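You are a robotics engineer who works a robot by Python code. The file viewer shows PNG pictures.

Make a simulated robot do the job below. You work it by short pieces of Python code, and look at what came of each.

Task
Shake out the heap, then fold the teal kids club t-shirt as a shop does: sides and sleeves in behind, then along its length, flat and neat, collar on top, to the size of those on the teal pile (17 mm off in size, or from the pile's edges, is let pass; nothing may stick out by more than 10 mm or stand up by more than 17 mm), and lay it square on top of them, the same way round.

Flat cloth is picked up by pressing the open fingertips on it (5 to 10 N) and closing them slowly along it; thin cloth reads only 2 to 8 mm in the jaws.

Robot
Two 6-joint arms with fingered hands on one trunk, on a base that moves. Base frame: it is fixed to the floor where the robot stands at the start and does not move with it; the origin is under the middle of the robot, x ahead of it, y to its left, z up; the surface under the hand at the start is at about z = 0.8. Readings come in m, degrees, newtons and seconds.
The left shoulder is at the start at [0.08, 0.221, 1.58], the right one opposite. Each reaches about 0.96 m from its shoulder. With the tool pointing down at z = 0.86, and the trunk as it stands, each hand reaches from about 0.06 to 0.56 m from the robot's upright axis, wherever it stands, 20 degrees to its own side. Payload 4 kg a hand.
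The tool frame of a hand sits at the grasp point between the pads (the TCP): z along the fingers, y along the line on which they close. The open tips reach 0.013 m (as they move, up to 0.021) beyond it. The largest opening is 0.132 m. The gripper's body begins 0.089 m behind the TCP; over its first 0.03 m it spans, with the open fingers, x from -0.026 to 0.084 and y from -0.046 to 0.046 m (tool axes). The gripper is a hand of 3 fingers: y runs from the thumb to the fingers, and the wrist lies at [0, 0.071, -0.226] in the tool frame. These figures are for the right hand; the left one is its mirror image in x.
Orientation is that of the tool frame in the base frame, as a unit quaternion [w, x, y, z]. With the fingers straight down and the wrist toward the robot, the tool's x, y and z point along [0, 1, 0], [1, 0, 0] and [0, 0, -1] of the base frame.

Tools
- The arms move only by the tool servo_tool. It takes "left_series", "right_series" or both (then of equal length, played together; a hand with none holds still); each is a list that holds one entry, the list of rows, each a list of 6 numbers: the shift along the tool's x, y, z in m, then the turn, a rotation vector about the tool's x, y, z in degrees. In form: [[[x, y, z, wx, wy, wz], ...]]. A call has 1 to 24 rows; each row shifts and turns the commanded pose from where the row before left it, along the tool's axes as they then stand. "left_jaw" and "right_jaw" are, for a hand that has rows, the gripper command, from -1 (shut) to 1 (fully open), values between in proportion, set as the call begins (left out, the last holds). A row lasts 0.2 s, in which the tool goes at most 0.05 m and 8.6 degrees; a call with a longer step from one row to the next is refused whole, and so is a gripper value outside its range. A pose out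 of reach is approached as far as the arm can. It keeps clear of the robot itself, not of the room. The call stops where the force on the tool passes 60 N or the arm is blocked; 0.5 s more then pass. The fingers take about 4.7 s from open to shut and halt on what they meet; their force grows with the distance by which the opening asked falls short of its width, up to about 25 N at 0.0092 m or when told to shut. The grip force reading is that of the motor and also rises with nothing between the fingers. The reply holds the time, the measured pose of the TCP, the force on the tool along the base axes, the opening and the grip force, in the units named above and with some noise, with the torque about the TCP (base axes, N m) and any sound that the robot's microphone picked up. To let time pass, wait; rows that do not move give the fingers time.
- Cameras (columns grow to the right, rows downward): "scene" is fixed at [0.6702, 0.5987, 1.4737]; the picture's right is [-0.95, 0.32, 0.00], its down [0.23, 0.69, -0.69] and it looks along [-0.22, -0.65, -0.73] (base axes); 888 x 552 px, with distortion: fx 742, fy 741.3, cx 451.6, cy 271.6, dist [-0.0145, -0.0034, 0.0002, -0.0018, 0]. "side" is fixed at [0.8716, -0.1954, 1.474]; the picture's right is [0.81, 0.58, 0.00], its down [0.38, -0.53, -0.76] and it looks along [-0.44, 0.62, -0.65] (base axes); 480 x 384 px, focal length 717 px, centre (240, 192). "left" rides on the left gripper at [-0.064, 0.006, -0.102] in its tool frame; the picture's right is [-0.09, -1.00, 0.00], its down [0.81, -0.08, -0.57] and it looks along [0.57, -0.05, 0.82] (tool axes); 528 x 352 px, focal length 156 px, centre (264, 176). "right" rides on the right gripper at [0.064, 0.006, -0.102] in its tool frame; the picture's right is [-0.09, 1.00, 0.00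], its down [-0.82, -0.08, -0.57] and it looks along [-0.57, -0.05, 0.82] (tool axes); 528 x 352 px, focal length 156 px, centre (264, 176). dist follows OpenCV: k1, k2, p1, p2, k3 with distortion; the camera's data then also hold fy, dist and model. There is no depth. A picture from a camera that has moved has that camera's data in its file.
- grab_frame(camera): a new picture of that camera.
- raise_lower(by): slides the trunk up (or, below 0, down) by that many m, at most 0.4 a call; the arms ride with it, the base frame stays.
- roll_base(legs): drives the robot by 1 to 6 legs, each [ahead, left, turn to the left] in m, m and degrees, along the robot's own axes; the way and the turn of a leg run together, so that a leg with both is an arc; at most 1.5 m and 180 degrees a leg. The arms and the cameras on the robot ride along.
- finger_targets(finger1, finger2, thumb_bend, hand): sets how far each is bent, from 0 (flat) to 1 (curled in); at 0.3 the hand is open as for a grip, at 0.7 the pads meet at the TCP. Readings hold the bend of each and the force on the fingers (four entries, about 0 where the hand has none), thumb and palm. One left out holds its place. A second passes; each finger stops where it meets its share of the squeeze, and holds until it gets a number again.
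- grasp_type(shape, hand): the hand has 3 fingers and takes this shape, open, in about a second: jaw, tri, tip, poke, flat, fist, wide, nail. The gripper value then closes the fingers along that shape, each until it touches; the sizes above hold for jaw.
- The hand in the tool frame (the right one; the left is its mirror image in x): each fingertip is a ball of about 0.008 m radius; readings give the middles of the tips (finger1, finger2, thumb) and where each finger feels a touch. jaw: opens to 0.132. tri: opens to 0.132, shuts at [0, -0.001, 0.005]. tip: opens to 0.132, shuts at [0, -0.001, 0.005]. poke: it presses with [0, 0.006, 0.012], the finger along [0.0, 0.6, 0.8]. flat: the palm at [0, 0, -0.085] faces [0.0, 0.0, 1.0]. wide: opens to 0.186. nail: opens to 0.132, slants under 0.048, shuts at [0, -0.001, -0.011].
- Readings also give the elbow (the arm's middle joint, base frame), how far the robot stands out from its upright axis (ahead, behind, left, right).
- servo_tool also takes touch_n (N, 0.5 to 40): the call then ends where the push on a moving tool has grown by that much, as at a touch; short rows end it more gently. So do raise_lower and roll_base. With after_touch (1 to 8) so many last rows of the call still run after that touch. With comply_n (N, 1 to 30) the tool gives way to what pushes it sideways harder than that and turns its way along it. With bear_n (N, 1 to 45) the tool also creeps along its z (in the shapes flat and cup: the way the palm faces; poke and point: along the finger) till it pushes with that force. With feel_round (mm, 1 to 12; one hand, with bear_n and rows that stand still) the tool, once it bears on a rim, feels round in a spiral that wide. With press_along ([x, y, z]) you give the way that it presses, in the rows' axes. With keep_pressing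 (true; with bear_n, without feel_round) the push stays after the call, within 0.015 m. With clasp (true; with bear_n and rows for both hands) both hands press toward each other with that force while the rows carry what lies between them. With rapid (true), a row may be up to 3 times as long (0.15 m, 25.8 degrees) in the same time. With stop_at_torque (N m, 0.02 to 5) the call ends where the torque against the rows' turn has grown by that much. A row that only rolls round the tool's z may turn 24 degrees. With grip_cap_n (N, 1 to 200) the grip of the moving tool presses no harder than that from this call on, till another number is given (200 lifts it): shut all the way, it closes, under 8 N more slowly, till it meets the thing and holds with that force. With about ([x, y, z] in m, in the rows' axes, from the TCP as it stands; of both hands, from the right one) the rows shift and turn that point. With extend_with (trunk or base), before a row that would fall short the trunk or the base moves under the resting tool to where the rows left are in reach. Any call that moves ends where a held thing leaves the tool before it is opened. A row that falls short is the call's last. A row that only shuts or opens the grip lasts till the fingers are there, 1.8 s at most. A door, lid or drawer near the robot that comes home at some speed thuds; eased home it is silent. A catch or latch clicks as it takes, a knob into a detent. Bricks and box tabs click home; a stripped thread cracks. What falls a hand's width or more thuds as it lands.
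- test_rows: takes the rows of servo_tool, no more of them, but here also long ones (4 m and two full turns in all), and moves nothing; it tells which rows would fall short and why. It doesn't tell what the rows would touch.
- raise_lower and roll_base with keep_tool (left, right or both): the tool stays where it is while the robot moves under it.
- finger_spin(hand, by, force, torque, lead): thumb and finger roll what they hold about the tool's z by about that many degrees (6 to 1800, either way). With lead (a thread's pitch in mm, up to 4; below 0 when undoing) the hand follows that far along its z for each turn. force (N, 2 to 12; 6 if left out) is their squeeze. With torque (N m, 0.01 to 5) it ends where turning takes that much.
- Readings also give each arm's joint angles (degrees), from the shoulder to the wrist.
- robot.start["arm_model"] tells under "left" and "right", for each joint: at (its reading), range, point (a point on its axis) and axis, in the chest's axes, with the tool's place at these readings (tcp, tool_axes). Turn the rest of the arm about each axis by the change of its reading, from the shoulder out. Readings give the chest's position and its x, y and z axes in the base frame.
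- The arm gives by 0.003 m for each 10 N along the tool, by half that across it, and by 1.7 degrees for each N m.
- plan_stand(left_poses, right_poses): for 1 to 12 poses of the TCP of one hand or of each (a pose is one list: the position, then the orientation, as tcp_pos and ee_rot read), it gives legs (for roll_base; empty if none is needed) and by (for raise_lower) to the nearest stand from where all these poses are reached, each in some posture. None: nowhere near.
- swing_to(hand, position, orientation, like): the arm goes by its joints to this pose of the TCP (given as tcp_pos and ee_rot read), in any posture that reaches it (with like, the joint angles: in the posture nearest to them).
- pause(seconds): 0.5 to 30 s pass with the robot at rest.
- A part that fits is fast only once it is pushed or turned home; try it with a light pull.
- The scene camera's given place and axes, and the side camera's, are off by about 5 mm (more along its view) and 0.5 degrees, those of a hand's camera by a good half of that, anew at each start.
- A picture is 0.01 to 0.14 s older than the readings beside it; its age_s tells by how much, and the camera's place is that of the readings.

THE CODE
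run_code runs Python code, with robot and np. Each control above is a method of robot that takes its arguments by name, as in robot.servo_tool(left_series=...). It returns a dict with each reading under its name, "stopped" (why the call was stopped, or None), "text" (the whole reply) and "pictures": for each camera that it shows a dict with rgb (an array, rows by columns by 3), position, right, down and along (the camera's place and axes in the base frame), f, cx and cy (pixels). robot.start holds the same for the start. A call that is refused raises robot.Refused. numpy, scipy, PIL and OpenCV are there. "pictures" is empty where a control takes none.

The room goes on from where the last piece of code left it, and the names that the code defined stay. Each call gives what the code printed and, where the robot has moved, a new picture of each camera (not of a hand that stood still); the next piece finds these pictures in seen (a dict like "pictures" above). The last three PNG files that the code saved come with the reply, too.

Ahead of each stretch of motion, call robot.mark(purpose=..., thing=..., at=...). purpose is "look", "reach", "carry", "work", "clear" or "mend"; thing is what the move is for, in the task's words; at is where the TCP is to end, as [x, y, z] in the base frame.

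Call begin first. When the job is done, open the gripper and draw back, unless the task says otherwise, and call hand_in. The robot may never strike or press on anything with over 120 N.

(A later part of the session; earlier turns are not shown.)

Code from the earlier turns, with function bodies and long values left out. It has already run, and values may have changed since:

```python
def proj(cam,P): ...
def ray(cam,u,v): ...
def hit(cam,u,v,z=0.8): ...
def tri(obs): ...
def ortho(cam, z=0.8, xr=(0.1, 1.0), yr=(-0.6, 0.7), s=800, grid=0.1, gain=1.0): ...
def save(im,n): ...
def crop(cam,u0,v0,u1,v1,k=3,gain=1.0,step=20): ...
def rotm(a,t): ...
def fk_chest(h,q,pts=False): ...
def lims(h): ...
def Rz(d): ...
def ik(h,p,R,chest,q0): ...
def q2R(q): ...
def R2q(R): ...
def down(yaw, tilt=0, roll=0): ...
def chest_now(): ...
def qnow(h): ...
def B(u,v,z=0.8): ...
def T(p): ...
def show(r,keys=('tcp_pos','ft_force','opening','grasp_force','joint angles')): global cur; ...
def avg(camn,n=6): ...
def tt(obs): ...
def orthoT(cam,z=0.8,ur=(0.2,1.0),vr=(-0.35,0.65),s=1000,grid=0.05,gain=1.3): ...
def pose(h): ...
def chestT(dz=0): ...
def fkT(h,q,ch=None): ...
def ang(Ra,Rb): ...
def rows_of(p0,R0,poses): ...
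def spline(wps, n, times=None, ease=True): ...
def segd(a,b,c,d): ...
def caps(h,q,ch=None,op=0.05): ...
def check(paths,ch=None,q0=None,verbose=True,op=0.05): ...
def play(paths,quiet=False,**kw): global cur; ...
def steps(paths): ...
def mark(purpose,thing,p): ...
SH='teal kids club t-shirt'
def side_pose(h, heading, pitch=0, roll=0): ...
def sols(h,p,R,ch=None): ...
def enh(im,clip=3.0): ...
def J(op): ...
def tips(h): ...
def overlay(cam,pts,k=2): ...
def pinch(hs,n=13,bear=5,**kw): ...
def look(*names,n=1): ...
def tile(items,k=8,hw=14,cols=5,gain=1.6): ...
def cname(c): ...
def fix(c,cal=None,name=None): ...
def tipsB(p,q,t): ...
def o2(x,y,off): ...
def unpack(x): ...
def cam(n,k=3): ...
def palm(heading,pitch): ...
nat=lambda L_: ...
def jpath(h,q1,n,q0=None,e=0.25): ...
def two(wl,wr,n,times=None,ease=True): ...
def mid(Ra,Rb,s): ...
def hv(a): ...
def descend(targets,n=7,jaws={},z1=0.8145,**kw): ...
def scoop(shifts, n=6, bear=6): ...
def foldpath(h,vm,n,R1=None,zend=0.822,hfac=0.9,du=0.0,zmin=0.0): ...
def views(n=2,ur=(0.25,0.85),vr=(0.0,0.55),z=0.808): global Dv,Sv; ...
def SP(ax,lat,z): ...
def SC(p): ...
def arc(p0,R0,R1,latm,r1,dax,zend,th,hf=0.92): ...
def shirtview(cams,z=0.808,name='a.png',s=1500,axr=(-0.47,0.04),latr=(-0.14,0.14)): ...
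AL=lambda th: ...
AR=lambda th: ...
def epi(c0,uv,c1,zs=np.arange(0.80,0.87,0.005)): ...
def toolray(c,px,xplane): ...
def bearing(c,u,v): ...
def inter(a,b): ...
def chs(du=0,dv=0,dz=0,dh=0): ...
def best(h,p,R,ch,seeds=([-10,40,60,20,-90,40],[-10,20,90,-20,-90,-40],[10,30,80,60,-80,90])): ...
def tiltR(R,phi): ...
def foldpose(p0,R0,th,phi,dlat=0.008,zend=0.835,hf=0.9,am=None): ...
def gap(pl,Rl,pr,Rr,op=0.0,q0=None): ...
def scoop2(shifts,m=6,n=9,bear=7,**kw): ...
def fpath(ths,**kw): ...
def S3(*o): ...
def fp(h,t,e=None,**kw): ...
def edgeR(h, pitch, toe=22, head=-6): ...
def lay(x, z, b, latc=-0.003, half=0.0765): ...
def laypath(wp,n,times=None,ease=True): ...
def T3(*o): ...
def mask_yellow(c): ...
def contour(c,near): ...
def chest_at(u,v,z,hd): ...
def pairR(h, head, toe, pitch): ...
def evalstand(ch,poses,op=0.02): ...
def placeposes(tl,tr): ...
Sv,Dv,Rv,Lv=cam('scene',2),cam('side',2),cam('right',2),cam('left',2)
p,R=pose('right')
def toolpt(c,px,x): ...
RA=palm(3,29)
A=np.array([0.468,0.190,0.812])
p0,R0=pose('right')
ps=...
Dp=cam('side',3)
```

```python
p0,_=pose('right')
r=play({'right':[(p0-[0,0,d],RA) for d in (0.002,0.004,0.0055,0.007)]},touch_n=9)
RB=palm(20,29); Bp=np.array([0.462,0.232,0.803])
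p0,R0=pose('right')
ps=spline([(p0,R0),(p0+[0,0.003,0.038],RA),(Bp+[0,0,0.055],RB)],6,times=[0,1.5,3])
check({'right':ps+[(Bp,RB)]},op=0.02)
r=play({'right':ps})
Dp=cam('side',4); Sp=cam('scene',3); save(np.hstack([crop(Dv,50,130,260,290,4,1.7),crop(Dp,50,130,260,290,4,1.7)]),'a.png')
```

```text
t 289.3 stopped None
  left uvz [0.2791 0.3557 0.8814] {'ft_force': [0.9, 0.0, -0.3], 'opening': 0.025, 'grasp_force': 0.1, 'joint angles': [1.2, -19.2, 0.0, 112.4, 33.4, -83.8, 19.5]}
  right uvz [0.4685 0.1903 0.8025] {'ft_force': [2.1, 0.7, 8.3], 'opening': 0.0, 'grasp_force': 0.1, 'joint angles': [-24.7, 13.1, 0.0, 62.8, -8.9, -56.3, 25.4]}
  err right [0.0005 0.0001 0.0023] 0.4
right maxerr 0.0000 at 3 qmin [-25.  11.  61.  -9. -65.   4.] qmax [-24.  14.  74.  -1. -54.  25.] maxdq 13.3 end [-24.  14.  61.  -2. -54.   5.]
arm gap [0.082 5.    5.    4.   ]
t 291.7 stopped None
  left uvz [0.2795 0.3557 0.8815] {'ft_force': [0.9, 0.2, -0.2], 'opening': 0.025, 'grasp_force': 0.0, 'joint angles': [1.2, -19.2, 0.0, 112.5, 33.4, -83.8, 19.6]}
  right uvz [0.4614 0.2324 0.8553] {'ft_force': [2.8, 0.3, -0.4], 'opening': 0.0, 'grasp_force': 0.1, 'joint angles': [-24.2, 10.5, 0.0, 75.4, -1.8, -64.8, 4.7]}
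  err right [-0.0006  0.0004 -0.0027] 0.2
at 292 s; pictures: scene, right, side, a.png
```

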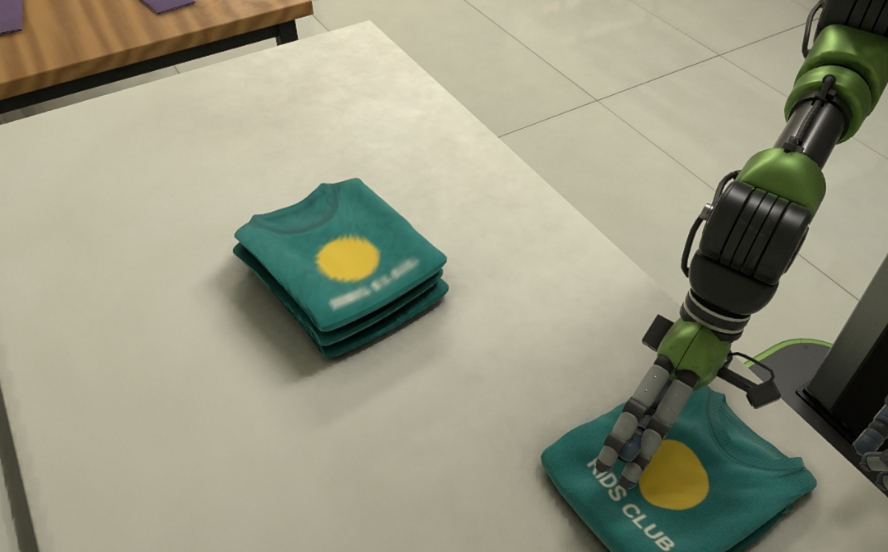

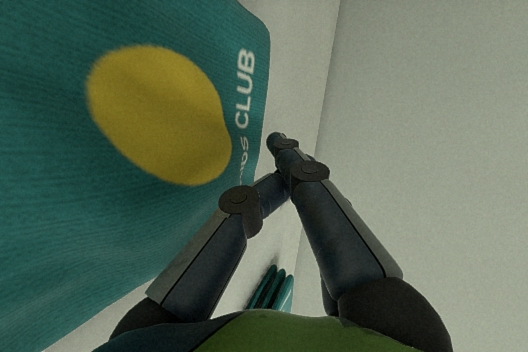

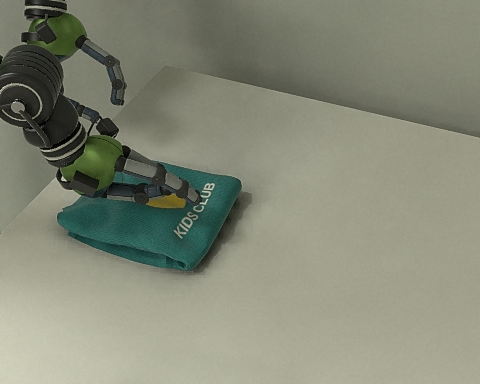

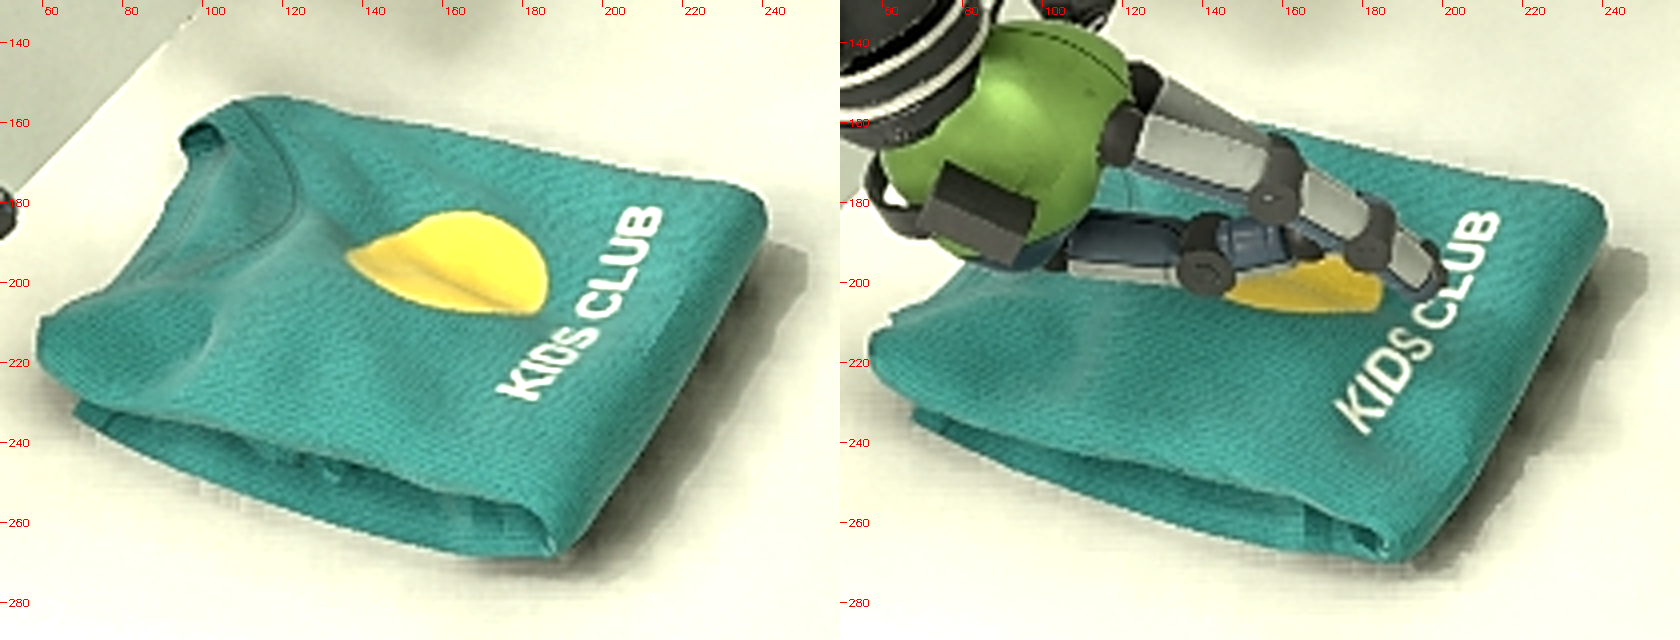

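```python
Bp=np.array([0.462,0.239,0.803])
mark('work',SH,Bp)
r=play({'right':[(Bp+[0,-0.002,0.04],RB),(Bp+[0,0,0.028],RB)]},quiet=True)
r=play({'right':[(Bp+[0,0,d],RB) for d in (0.023,0.018,0.013,0.009,0.005,0.002,0.0,-0.002,-0.0035)]},touch_n=9)
RpL=pairR('left',0,-45,5); preL=np.array([0.203,0.388,0.815]); pinL=np.array([0.222,0.319,0.808])
pl,Rl=pose('left'); pr,Rr=pose('right')
SL=np.array([-0.128,0,0])
paths={'left':spline([(pl,Rl),(np.array([0.215,0.388,0.878]),mid(Rl,RpL,0.55)),(np.array([0.198,0.392,0.845]),mid(Rl,RpL,0.85)),(preL,RpL)],17,times=[0,2,3.1,3.8]),'right':spline([(pr,Rr),(pr+SL,Rr)],17)}
steps(paths); Q=check({'left':paths['left']+[(pinL+[0,0.03,0.007],RpL),(pinL+[0,0,0.007],RpL)],'right':paths['right']},op=0.07)
```

```text
err right [-0.0003 -0.0007 -0.0004] 0.3
t 295.4 stopped stopped in row 9 (right hand): the force on the tool changed by as much as was asked; the commanded pose now lies on the row's line, as far along as the tool got
  left uvz [0.2796 0.3557 0.8814] {'ft_force': [0.8, 0.1, -0.2], 'opening': 0.025, 'grasp_force': 0.0, 'joint angles': [1.2, -19.2, 0.0, 112.5, 33.4, -83.9, 19.6]}
  right uvz [0.4636 0.2399 0.8059] {'ft_force': [2.8, 0.3, 4.6], 'opening': 0.0, 'grasp_force': 0.0, 'joint angles': [-24.7, 13.8, 0.0, 62.5, -1.9, -55.4, 5.2]}
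  err right [0.0016 0.0009 0.0064] 0.3
left 17 max step 0.0107 6.06
right 17 max step 0.0101 0.0
left maxerr 0.0000 at 5 qmin [   3.  -30.   84.   33.  -83. -102.] qmax [ 37. -20. 113.  55. -52.  15.] maxdq 13.3 end [ 14. -23.  85.  55. -52. -89.]
right maxerr 0.0000 at 0 qmin [-34.  -4.  62.  -5. -60.   5.] qmax [-25.  14.  84.  -2. -55.  15.] maxdq 1.8 end [-34.  -4.  84.  -5. -60.  15.]
arm gap [4.0e-03 1.8e+01 5.0e+00 4.0e+00]
at 296 s; pictures: scene, right, side
```

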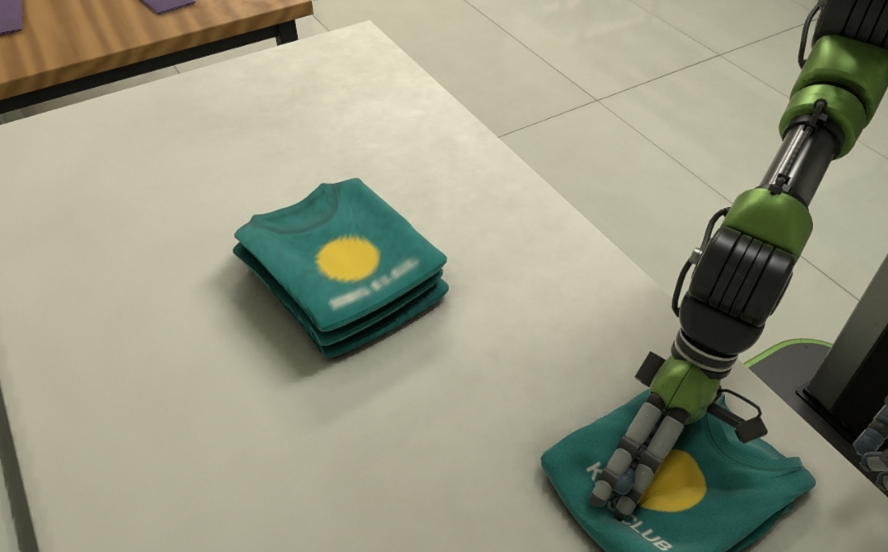

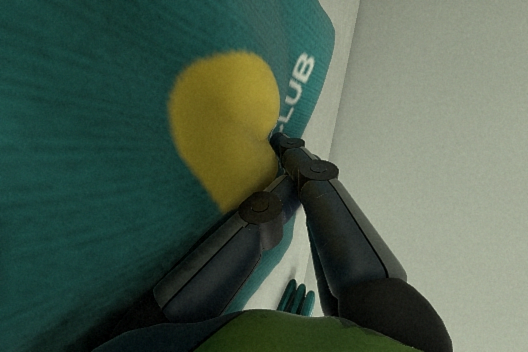

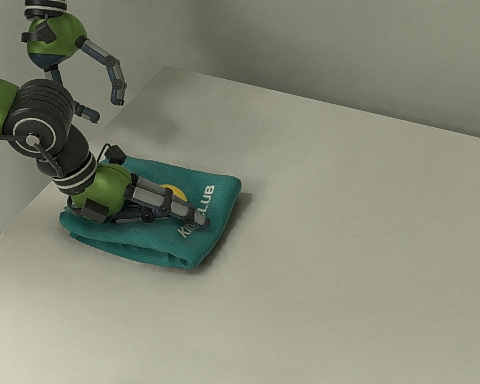

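```python
preL=np.array([0.203,0.388,0.808])
paths['left']=spline([(pl,Rl),(np.array([0.212,0.388,0.878]),mid(Rl,RpL,0.55)),(np.array([0.196,0.392,0.842]),mid(Rl,RpL,0.85)),(preL,RpL)],17,times=[0,2,3.1,3.8])
paths['right']=[(p-[0,0,0.0008],R) for p,R in paths['right']]
mark('carry',SH,pr+SL)
r=play(paths,left_jaw=J(0.055)); print(r['left_fingertips'])
Sv,Dv,Lv=cam('scene',3),cam('side',4),cam('left',3)
save(np.hstack([crop(Sv,640,330,888,552,3,1.6),crop(Dv,0,60,200,282,3,1.7)]),'a.png')
save(crop(Lv,0,0,528,352,2,2.0,40),'b.png')
```

```text
t 297.6 stopped None
  left uvz [0.233  0.3792 0.8802] {'ft_force': [1.7, 0.1, -0.5], 'opening': 0.0541, 'grasp_force': 0.1, 'joint angles': [14.0, -28.8, 0.0, 113.4, 35.2, -77.2, -18.8]}
  right uvz [0.4144 0.2401 0.806 ] {'ft_force': [4.4, 0.2, 8.0], 'opening': 0.0, 'grasp_force': 0.0, 'joint angles': [-27.6, 6.2, 0.0, 72.4, -3.0, -57.5, 8.4]}
  err left [ 0.03   -0.0088  0.0722] 49.5
  err right [0.0789 0.0003 0.0009] 0.4
[[-0.0117, 0.0351, 0.0049], [0.0123, 0.0349, 0.005], [0.0, -0.0359, 0.0042]]
at 298 s; pictures: scene, right, left, side, a.png, b.png
```

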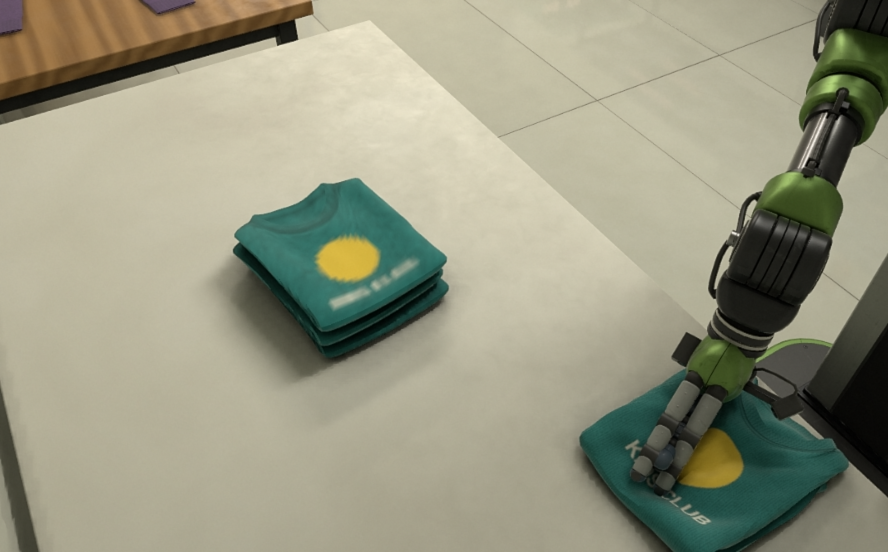

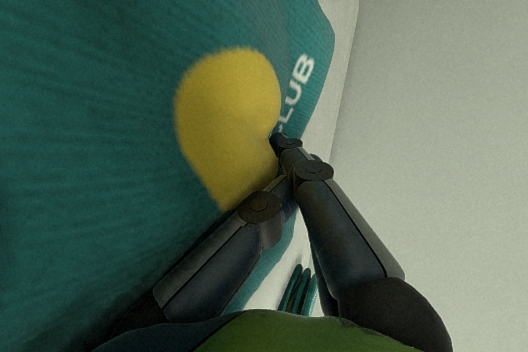

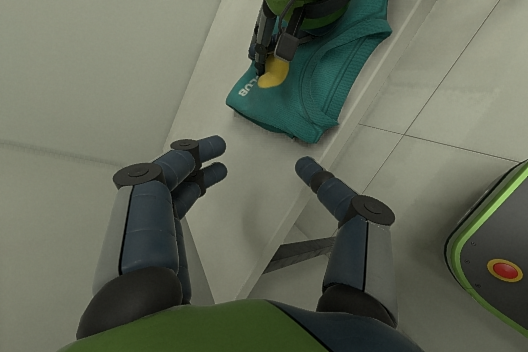

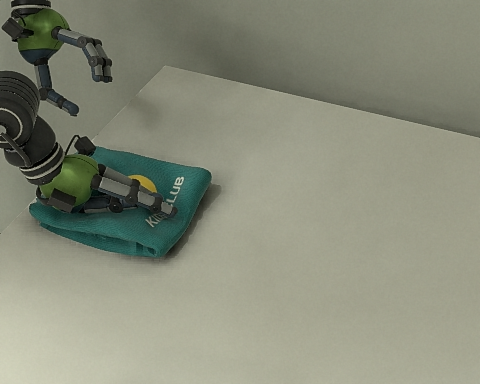

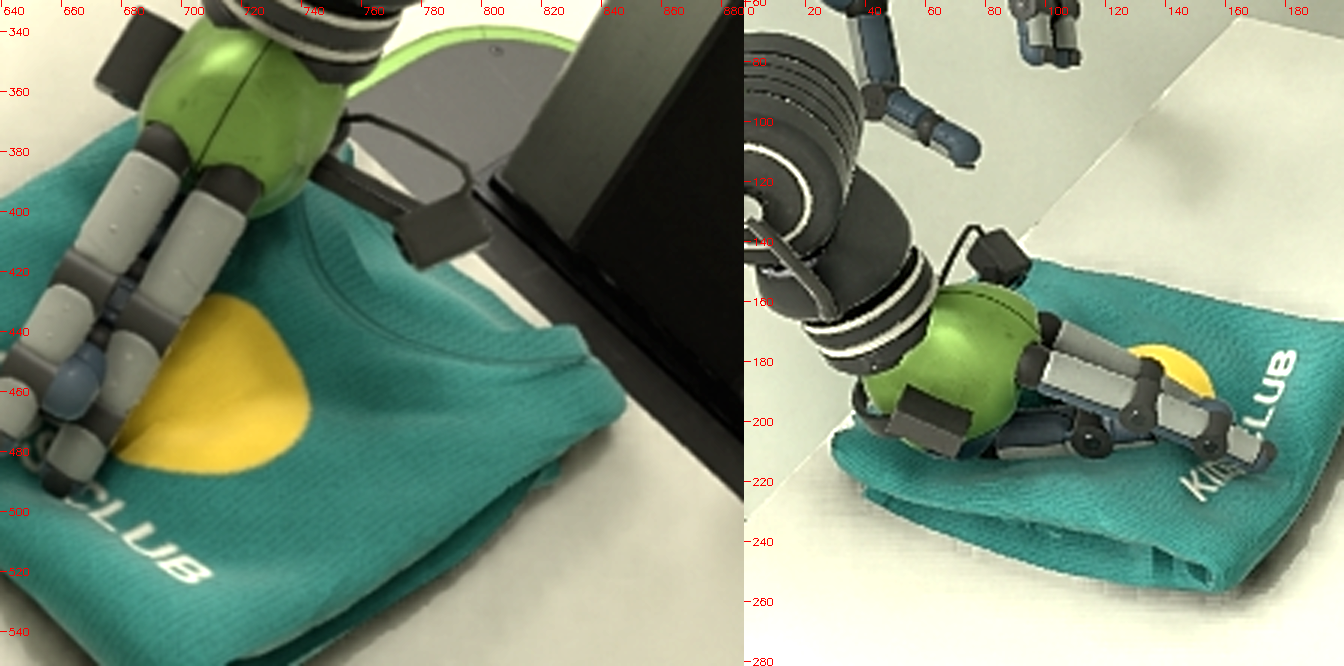

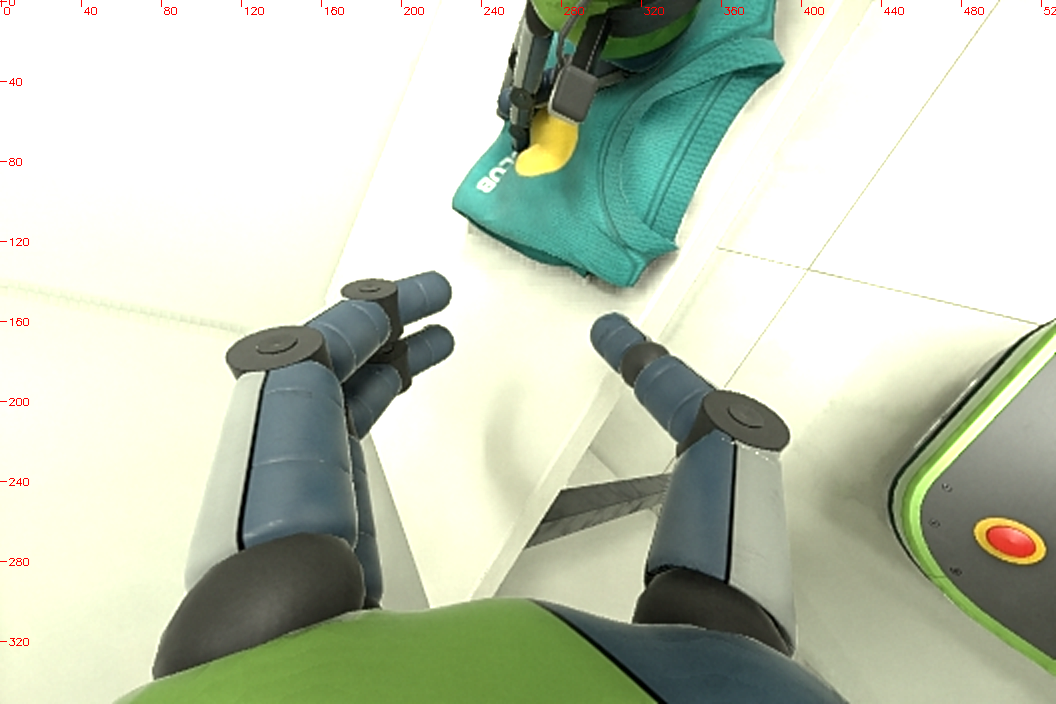

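```python
print(r['text'])
print([T(hit(Lv,*px,0.7995)).round(3) for px in [(280,240),(262,268)]])
```

```text
time: 297.6
left_tcp_pos: [0.1476, 0.4199, 0.8802]
left_ee_rot: [0.484, 0.454, 0.721, 0.2]
left_ft_force: [1.7, 0.1, -0.5]
left_moment: [-0.05, 0.06, -0.03]
left_opening: 0.0541
left_grasp_force: 0.1
left_shape: jaw
left_bend: [0.54, 0.53, 0.54]
left_finger forces: [0.0, 0.1, 0.1, 0.0, 0.0, 0.1]
left_fingertips: [[-0.0117, 0.0351, 0.0049], [0.0123, 0.0349, 0.005], [0.0, -0.0359, 0.0042]]
left_joint angles: [14.0, -28.8, 0.0, 113.4, 35.2, -77.2, -18.8]
left_elbow: [-0.321, 0.34, 1.104]
left hand out of reach, approached as far as the arm can: row 7 (row 7: the arm would meet the robot's body; short by 0.009 m and 6.0 degrees)
right_tcp_pos: [0.3543, 0.3223, 0.806]
right_ee_rot: [0.244, 0.414, 0.755, 0.447]
right_ft_force: [4.4, 0.2, 8.0]
right_moment: [-0.03, 0.3, 0.11]
right_opening: 0.0
right_grasp_force: 0.0
right_shape: flat
right_bend: [0.62, 0.51, 0.02]
right_finger forces: [0.0, 0.0, 0.0, 0.1, 0.1, 0.0]
right_fingertips: [[0.0116, 0.0122, 0.0155], [-0.0122, 0.0332, 0.0159], [-0.0005, 0.0341, -0.0057]]
right_joint angles: [-27.6, 6.2, 0.0, 72.4, -3.0, -57.5, 8.4]
right_elbow: [-0.036, 0.024, 1.082]
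left joints allow a turn about the tool's z of: [170.0, 0.0]
right joints allow a turn about the tool's z of: [150.0, -170.0]
trunk travel left (down, up): [-0.704, 0.136]
robot x, y, heading: [-0.2227, 0.1763, 12.4]
stands out: [0.64, 0.29, 0.33, 0.32]
chest position: [-0.2194, 0.1735, 1.4511]
chest axes: [[0.9775, 0.2111, -0.0007], [-0.2111, 0.9775, -0.0003], [0.0006, 0.0004, 1.0]]
[array([0.228, 0.454, 0.8  ]), array([0.228, 0.499, 0.8  ])]
at 298 s; pictures: none, as the robot has not moved
```

```python
def elbow(h,q,ch):
    PP=fkT(h,q,ch)[2]; return (ch[1].T@(PP[2]-ch[0])).round(3)
print('now',elbow('left',qnow('left'),chestT()))
for toe in (-45,-35):
  Rt=pairR('left',0,toe,5)
  for du,dv in [(-0.079,0),(-0.14,0),(-0.079,0.05),(-0.14,0.03)]:
    ch=chs(du,dv,0); q=qnow('left'); row=[]
    for P,Rr_ in [(np.array([0.19,0.385,0.86]),mid(pose('left')[1],Rt,0.7)),(np.array([0.203,0.375,0.808]),Rt),(pinL,Rt)]:
        q,e=ik('left',P,Rr_,ch,q); row.append('%s el%s'%(q.round().astype(int),elbow('left',q,ch)[:2]))
    print(toe,du,dv,' '.join(row))
```

```text
now [-0.067  0.184 -0.347]
-45 -0.079 0 [ 23 -20  95  44 -68 -67] el[-0.008  0.184] [ 23 -12  75  53 -59 -93] el[0.04  0.205] [ 10 -11  75  54 -50 -84] el[0.04  0.214]
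-45 -0.14 0 [ 18 -11  88  43 -66 -62] el[0.04  0.208] [ 19  -3  67  53 -56 -90] el[0.092 0.226] [  8  -2  66  54 -48 -83] el[0.099 0.223]
-45 -0.079 0.05 [ 11 -22  97  43 -59 -58] el[-0.027  0.201] [ 12 -14  77  54 -51 -86] el[0.024 0.209] [ -2 -12  76  53 -41 -76] el[0.036 0.221]
-45 -0.14 0.03 [ 12 -13  89  43 -62 -58] el[0.032 0.21 ] [ 13  -4  69  54 -52 -87] el[0.084 0.222] [  2  -3  67  53 -44 -79] el[0.096 0.221]
-35 -0.079 0 [ 19 -23  98  42 -60 -59] el[-0.031  0.183] [ 18 -17  80  53 -48 -84] el[0.008 0.197] [  3 -16  79  51 -37 -71] el[0.012 0.216]
-35 -0.14 0 [ 15 -15  92  40 -59 -53] el[0.019 0.205] [ 14  -8  73  52 -46 -80] el[0.059 0.216] [  3  -7  71  50 -38 -69] el[0.069 0.22 ]
-35 -0.079 0.05 [  5 -25  99  39 -51 -47] el[-0.046  0.209] [  5 -18  81  52 -38 -74] el[-0.004  0.213] [ -9 -15  79  45 -29 -57] el[0.015 0.23 ]
-35 -0.14 0.03 [  8 -16  93  39 -55 -48] el[0.012 0.211] [  8  -9  74  51 -41 -75] el[0.053 0.217] [ -3  -7  71  47 -33 -63] el[0.07 0.22]
at 298 s; pictures: none, as the robot has not moved
```

```python
mark('carry',SH,pr+SL)
r=robot.roll_base(legs=[[-0.079,0,0]]); show(r); print(T(np.r_[r['robot x, y, heading'][:2],0]),r['robot x, y, heading'])
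Sv,Dv,Lv=cam('scene',3),cam('side',4),cam('left',3)
save(np.hstack([crop(Sv,620,300,888,552,3,1.6),crop(Dv,0,40,200,292,3,1.7)]),'a.png')
save(crop(Lv,0,0,528,352,2,1.7,40),'b.png')
```

```text
t 301.1 stopped None
  left uvz [0.151  0.3799 0.8803] {'ft_force': [1.0, 0.1, -1.0], 'opening': 0.0541, 'grasp_force': 0.1, 'joint angles': [14.0, -28.8, 0.0, 113.4, 35.2, -77.2, -18.7]}
  right uvz [0.333  0.2418 0.8083] {'ft_force': [3.0, 0.7, 11.0], 'opening': 0.1261, 'grasp_force': 0.0, 'joint angles': [-27.6, 6.0, 0.0, 72.7, -2.9, -57.3, 8.4]}
[-0.25938635  0.21517429  0.        ] [-0.299, 0.1555, 12.5]
at 302 s; pictures: scene, right, left, side, a.png, b.png
```

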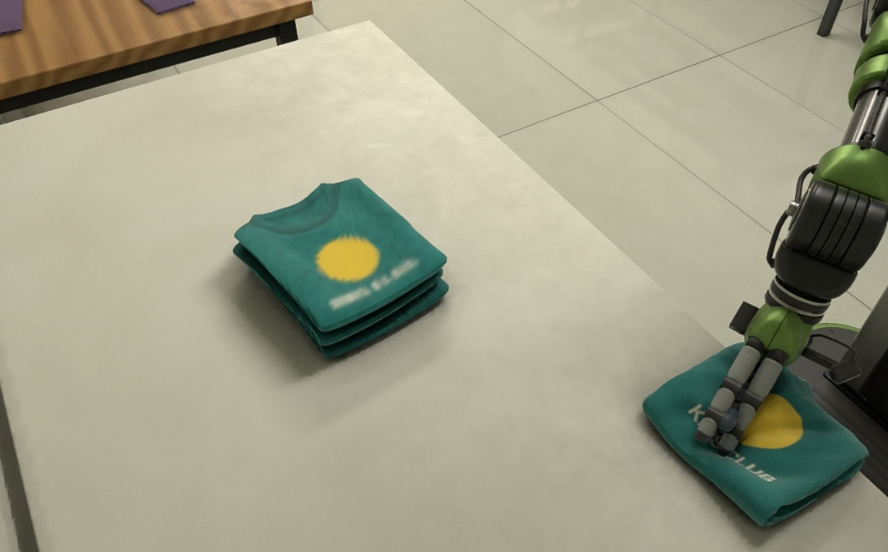

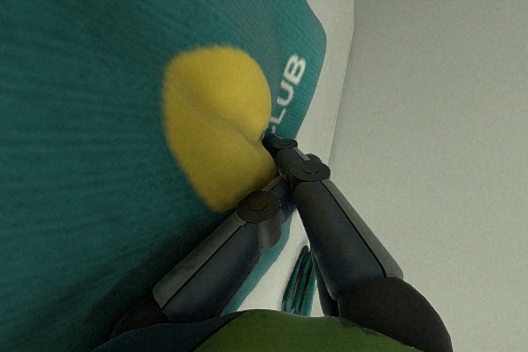

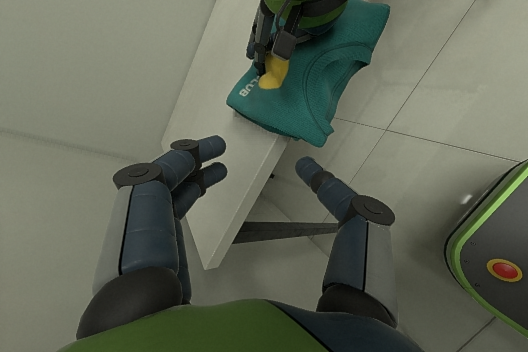

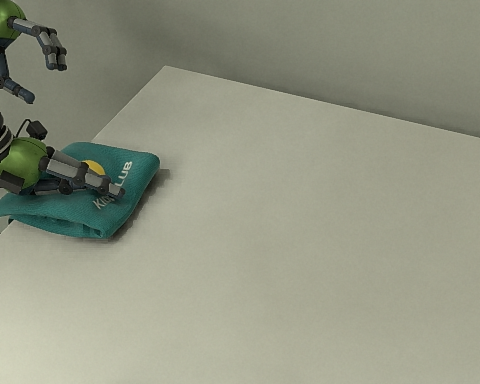

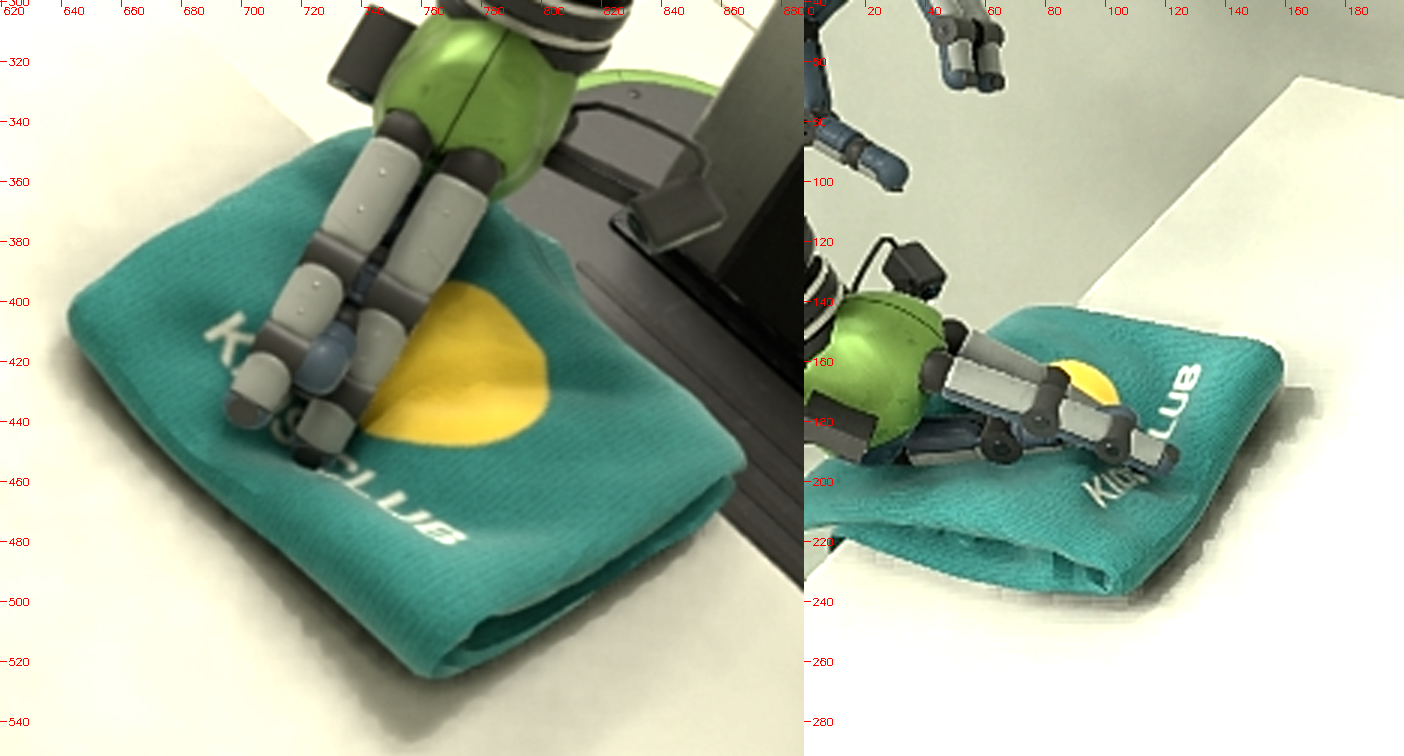

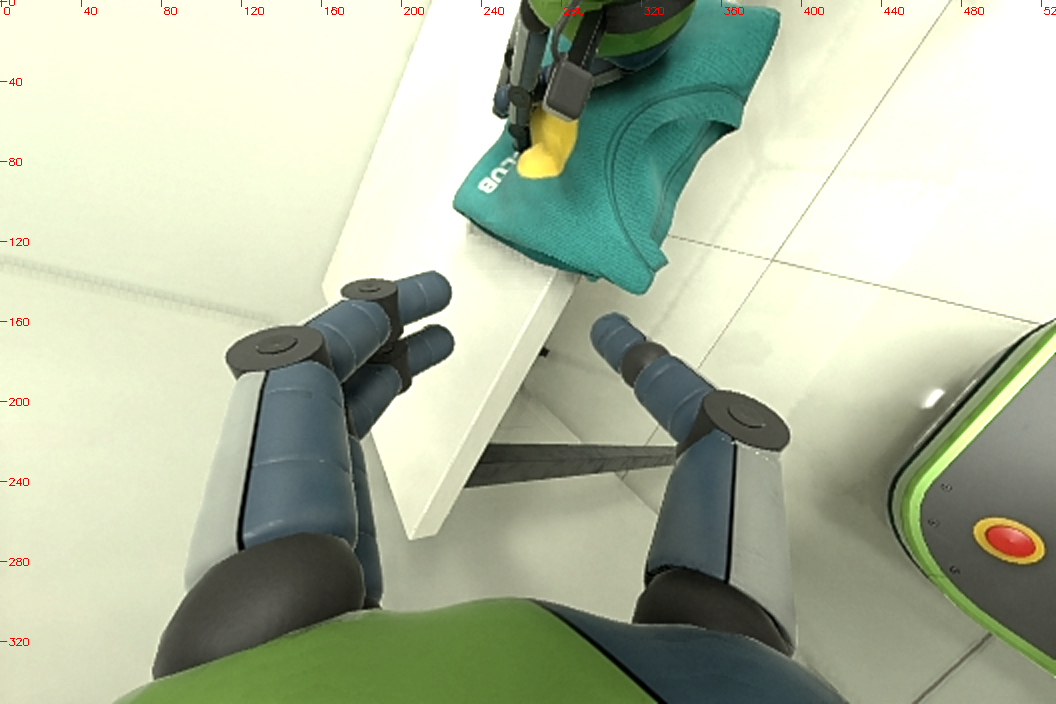

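```python
save(np.hstack([crop(Lv,220,80,350,170,7,2.0,10),crop(Sv,790,420,888,510,7,1.8,10)]),'a.png')
for z in (0.80,0.79,0.78,0.77,0.76): print(z,'hemL',T(hit(Lv,298,139,z)).round(3),'shL',T(hit(Lv,322,146,z)).round(3),'neckL',T(hit(Lv,333,131,z)).round(3),'neckR',T(hit(Lv,369,64,z)).round(3),'shR',T(hit(Lv,389,8,z)).round(3))
print('fold',[T(hit(Dv,*px,0.82)).round(3) for px in [(112,232),(135,200),(158,168)]],[T(hit(Sv,*px,0.82)).round(3) for px in [(650,420),(700,463),(755,520)]])
print('left edge',[T(hit(Sv,*px,0.805)).round(3) for px in [(780,521),(820,497),(850,477),(863,460)]])
print('leg',[bearing(Lv,*px) for px in [(245,221),(335,222),(233,243),(335,227)]], T(hit(Lv,206,269,0.7995)).round(3))
```

```text
0.8 hemL [0.199 0.339 0.8  ] shL [0.164 0.336 0.8  ] neckL [0.162 0.317 0.8  ] neckR [0.167 0.243 0.8  ] shR [0.181 0.185 0.8  ]
0.79 hemL [0.208 0.337 0.79 ] shL [0.17  0.334 0.79 ] neckL [0.168 0.314 0.79 ] neckR [0.173 0.235 0.79 ] shR [0.188 0.174 0.79 ]
0.78 hemL [0.216 0.336 0.78 ] shL [0.176 0.332 0.78 ] neckL [0.174 0.311 0.78 ] neckR [0.18  0.228 0.78 ] shR [0.196 0.163 0.78 ]
0.77 hemL [0.224 0.335 0.77 ] shL [0.182 0.331 0.77 ] neckL [0.18  0.308 0.77 ] neckR [0.186 0.221 0.77 ] shR [0.203 0.152 0.77 ]
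0.76 hemL [0.233 0.333 0.76 ] shL [0.188 0.329 0.76 ] neckL [0.186 0.305 0.76 ] neckR [0.192 0.213 0.76 ] shR [0.21  0.141 0.76 ]
fold [array([0.392, 0.181, 0.82 ]), array([0.387, 0.249, 0.82 ]), array([0.382, 0.324, 0.82 ])] [array([0.393, 0.199, 0.82 ]), array([0.384, 0.262, 0.82 ]), array([0.381, 0.332, 0.82 ])]
left edge [array([0.353, 0.342, 0.805]), array([0.3  , 0.346, 0.805]), array([0.257, 0.347, 0.805]), array([0.231, 0.341, 0.805])]
leg [(array([0.065, 0.362]), np.float64(39.01)), (array([0.065, 0.362]), np.float64(38.54)), (array([0.065, 0.362]), np.float64(47.9)), (array([0.065, 0.362]), np.float64(43.26))] [0.235 0.606 0.8  ]
at 302 s; pictures: a.png
```

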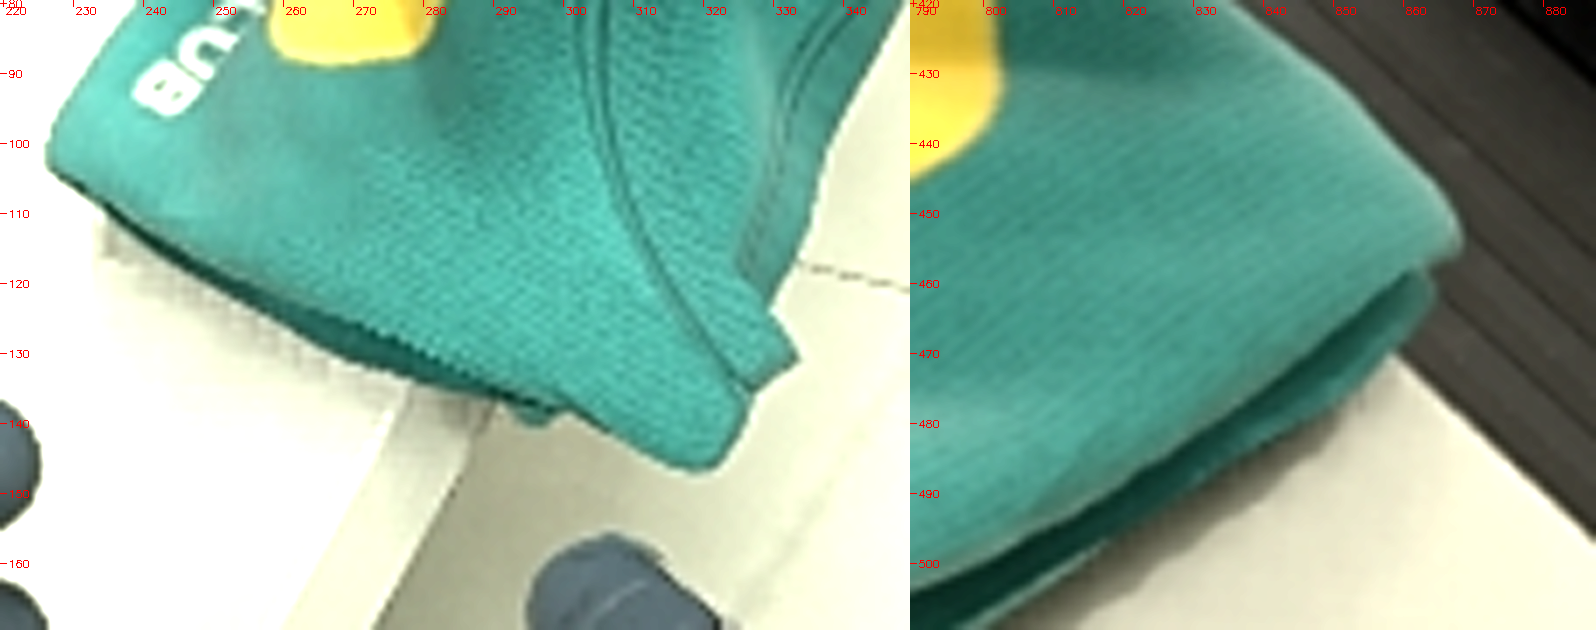

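```python
pinL=np.array([0.223,0.319,0.807])
pl,Rl=pose('left')
ps=spline([(pl,Rl),(np.array([0.178,0.378,0.838]),mid(Rl,RpL,0.55)),(np.array([0.208,0.372,0.809]),RpL),(np.array([0.219,0.352,0.807]),RpL)],12,times=[0,2,4,5])
steps({'left':ps}); Q=check({'left':ps+[(pinL,RpL)]},op=0.055)
print([elbow('left',q,chestT())[:2] for q in Q['left'][::3]])
t=robot.test_rows(left_series=[rows_of(pl,Rl,ps+[(pinL,RpL)])]); print(t['text'])
```

```text
left 12 max step 0.0133 7.06
left maxerr 0.0000 at 2 qmin [  9. -28.  74.  36. -75. -92.] qmax [ 22. -10. 110.  54. -49. -24.] maxdq 10.5 end [  9. -11.  74.  54. -49. -84.]
arm gap [1.0e-02 1.2e+01 5.0e+00 4.0e+00]
[array([-0.059,  0.184]), array([-0.035,  0.183]), array([0.015, 0.196]), array([0.047, 0.21 ]), array([0.044, 0.215])]
left hand would fall short: row 1, 2, 3, 4, 5, 6, 7, 8, 9 (row 1: the arm would meet the robot's body; short by 0.006 m and 3.0 degrees; another posture of the arm reaches the last pose; with extend_with the robot looks for a place from which the rows are in reach)
left fingertips at the last pose, as now bent (base frame): [[0.152, 0.346, 0.842], [0.165, 0.367, 0.84], [0.151, 0.356, 0.77]]
at 302 s; pictures: scene, side
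```

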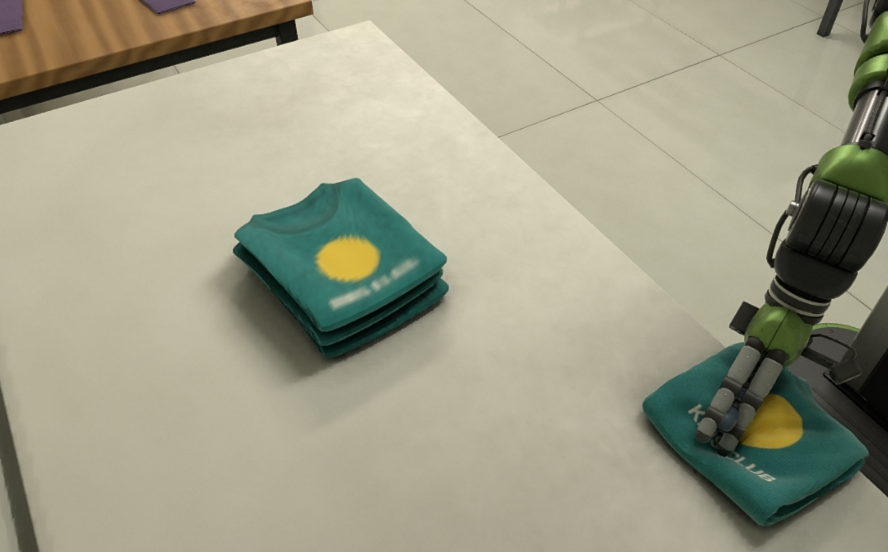

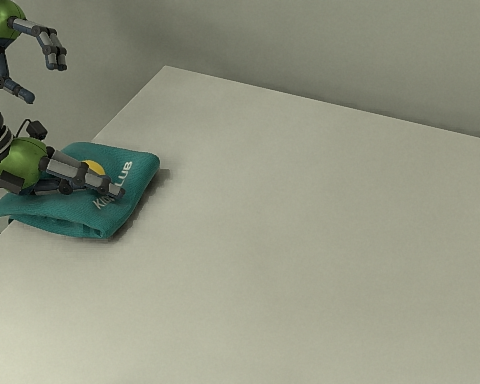

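```python
def testq(h,qs):
    ps=[]; q0=qnow(h); pm,Rm=pose(h); off=pm-fkT(h,q0)[0]
    for q in qs:
        for s in (0.25,0.5,0.75,1.0):
            p,R,_=fkT(h,q0+(np.array(q,float)-q0)*s); ps.append((p+off,R))
        q0=np.array(q,float)
    t=robot.test_rows(**{h+'_series':[rows_of(pm,Rm,ps)]}); return t['text'].split('\n')[0][:150]
for q2,q4 in [(-40,130),(-28,110),(-15,85),(0,70),(15,60)]:
    for q1 in (8,14,20,28):
        tx=testq('left',[[0,q2,q4,40,-65,-40],[q1,q2,q4,40,-65,-40]])
        print(q1,q2,elbow('left',np.array([q1,q2,q4,40,-65,-40.]),chestT())[:2],tx)
```

```text
8 -40 [-0.134  0.19 ] every row is in reach
14 -40 [-0.13   0.169] left hand would fall short: row 8 (row 8: the arm would meet the robot's body; short by 0.02 m and 3.0 degrees; the last pose is in reach with the tru
20 -40 [-0.124  0.147] left hand would fall short: row 7, 8 (row 7: the arm would meet the robot's body; short by 0.026 m and 5.0 degrees; no clear posture reaches the last 
28 -40 [-0.112  0.12 ] left hand would fall short: row 6, 7, 8 (row 6: the arm would meet the robot's body; short by 0.021 m and 4.0 degrees; no clear posture reaches the la
8 -28 [-0.066  0.2  ] every row is in reach
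14 -28 [-0.063  0.185] every row is in reach
20 -28 [-0.058  0.171] left hand would fall short: row 8 (row 8: the arm would meet the robot's body; short by 0.032 m and 5.0 degrees; the last pose is in reach with the tr
28 -28 [-0.05   0.153] left hand would fall short: row 7, 8 (row 7: the arm would meet the robot's body; short by 0.042 m and 7.0 degrees; the last pose is in reach with the
8 -15 [0.016 0.212] every row is in reach
14 -15 [0.017 0.205] every row is in reach
20 -15 [0.019 0.199] every row is in reach
28 -15 [0.022 0.192] every row is in reach
8 0 [0.113 0.225] every row is in reach
14 0 [0.112 0.229] every row is in reach
20 0 [0.111 0.233] every row is in reach
28 0 [0.109 0.238] every row is in reach
8 15 [0.208 0.239] every row is in reach
14 15 [0.205 0.252] every row is in reach
20 15 [0.201 0.266] every row is in reach
28 15 [0.194 0.283] every row is in reach
at 302 s; pictures: scene, side
```

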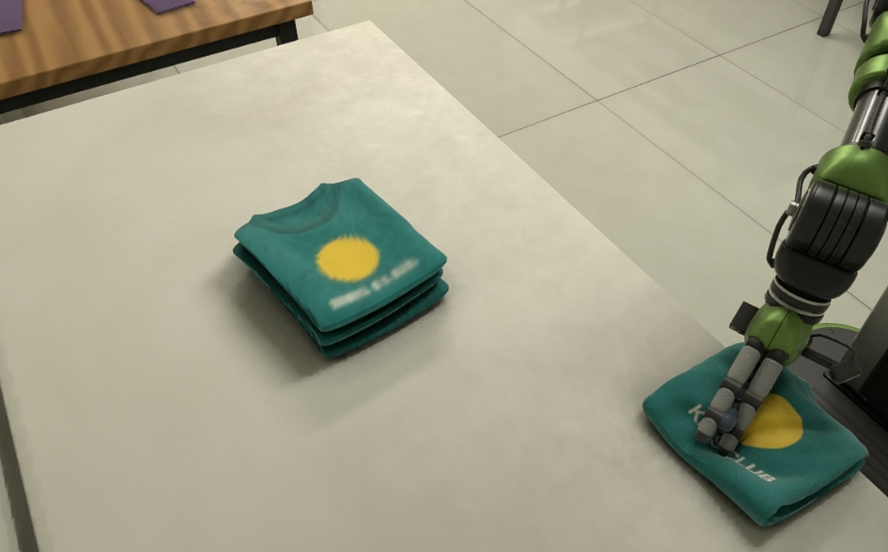

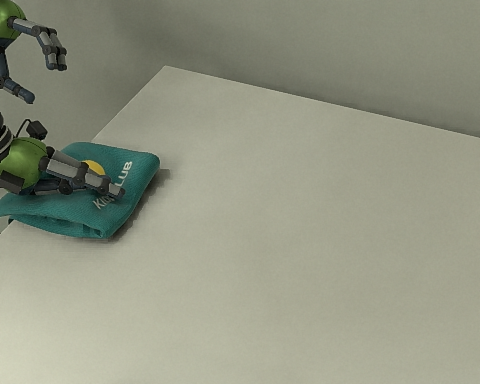

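```python
ps=spline([(pl,Rl),(np.array([0.182,0.374,0.852]),mid(Rl,RpL,0.25)),(np.array([0.198,0.372,0.822]),mid(Rl,RpL,0.7)),(np.array([0.211,0.368,0.808]),RpL),(np.array([0.219,0.352,0.807]),RpL)],13,times=[0,1.3,2.8,4.1,5])
steps({'left':ps}); Q=check({'left':ps+[(pinL,RpL)]},op=0.055)
print(min(elbow('left',q,chestT())[1] for q in Q['left']))
print('thumb',[(p+R@[0,-0.036,0.004]).round(3) for p,R in ps[2::2]])
t=robot.test_rows(left_series=[rows_of(pl,Rl,ps+[(pinL,RpL)])]); print(t['text'])
if t['text'].startswith('every'):
    mark('reach',SH,pinL)
    r=play({'left':ps})
    Sv,Lv=cam('scene',2),cam('left',3)
    save(np.hstack([crop(Lv,130,20,400,260,3,2.0,20),crop(Sv,740,372,888,552,4,1.8)]),'a.png')
```

```text
left 13 max step 0.0119 7.69
left maxerr 0.0000 at 3 qmin [  9. -27.  74.  36. -76. -92.] qmax [ 21. -10. 110.  54. -49. -22.] maxdq 12.0 end [  9. -11.  74.  54. -49. -84.]
arm gap [1.0e-02 1.3e+01 5.0e+00 4.0e+00]
0.187
thumb [array([0.159, 0.362, 0.831]), array([0.176, 0.363, 0.81 ]), array([0.191, 0.366, 0.787]), array([0.205, 0.366, 0.774]), array([0.214, 0.361, 0.771]), array([0.219, 0.349, 0.771])]
every row is in reach
left fingertips at the last pose, as now bent (base frame): [[0.152, 0.346, 0.842], [0.165, 0.366, 0.84], [0.151, 0.356, 0.77]]
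t 305.3 stopped None
  left uvz [0.2192 0.3525 0.8063] {'ft_force': [1.6, 0.8, -1.1], 'opening': 0.0541, 'grasp_force': 0.1, 'joint angles': [16.9, -10.9, 0.0, 74.9, 53.6, -54.9, -88.9]}
  right uvz [0.3347 0.243  0.8101] {'ft_force': [3.1, 1.2, 4.6], 'opening': 0.1261, 'grasp_force': 0.1, 'joint angles': [-27.7, 6.0, 0.0, 73.0, -2.8, -57.3, 8.4]}
  err left [ 0.0002  0.0005 -0.0007] 0.3
at 305 s; pictures: scene, left, side, a.png
```

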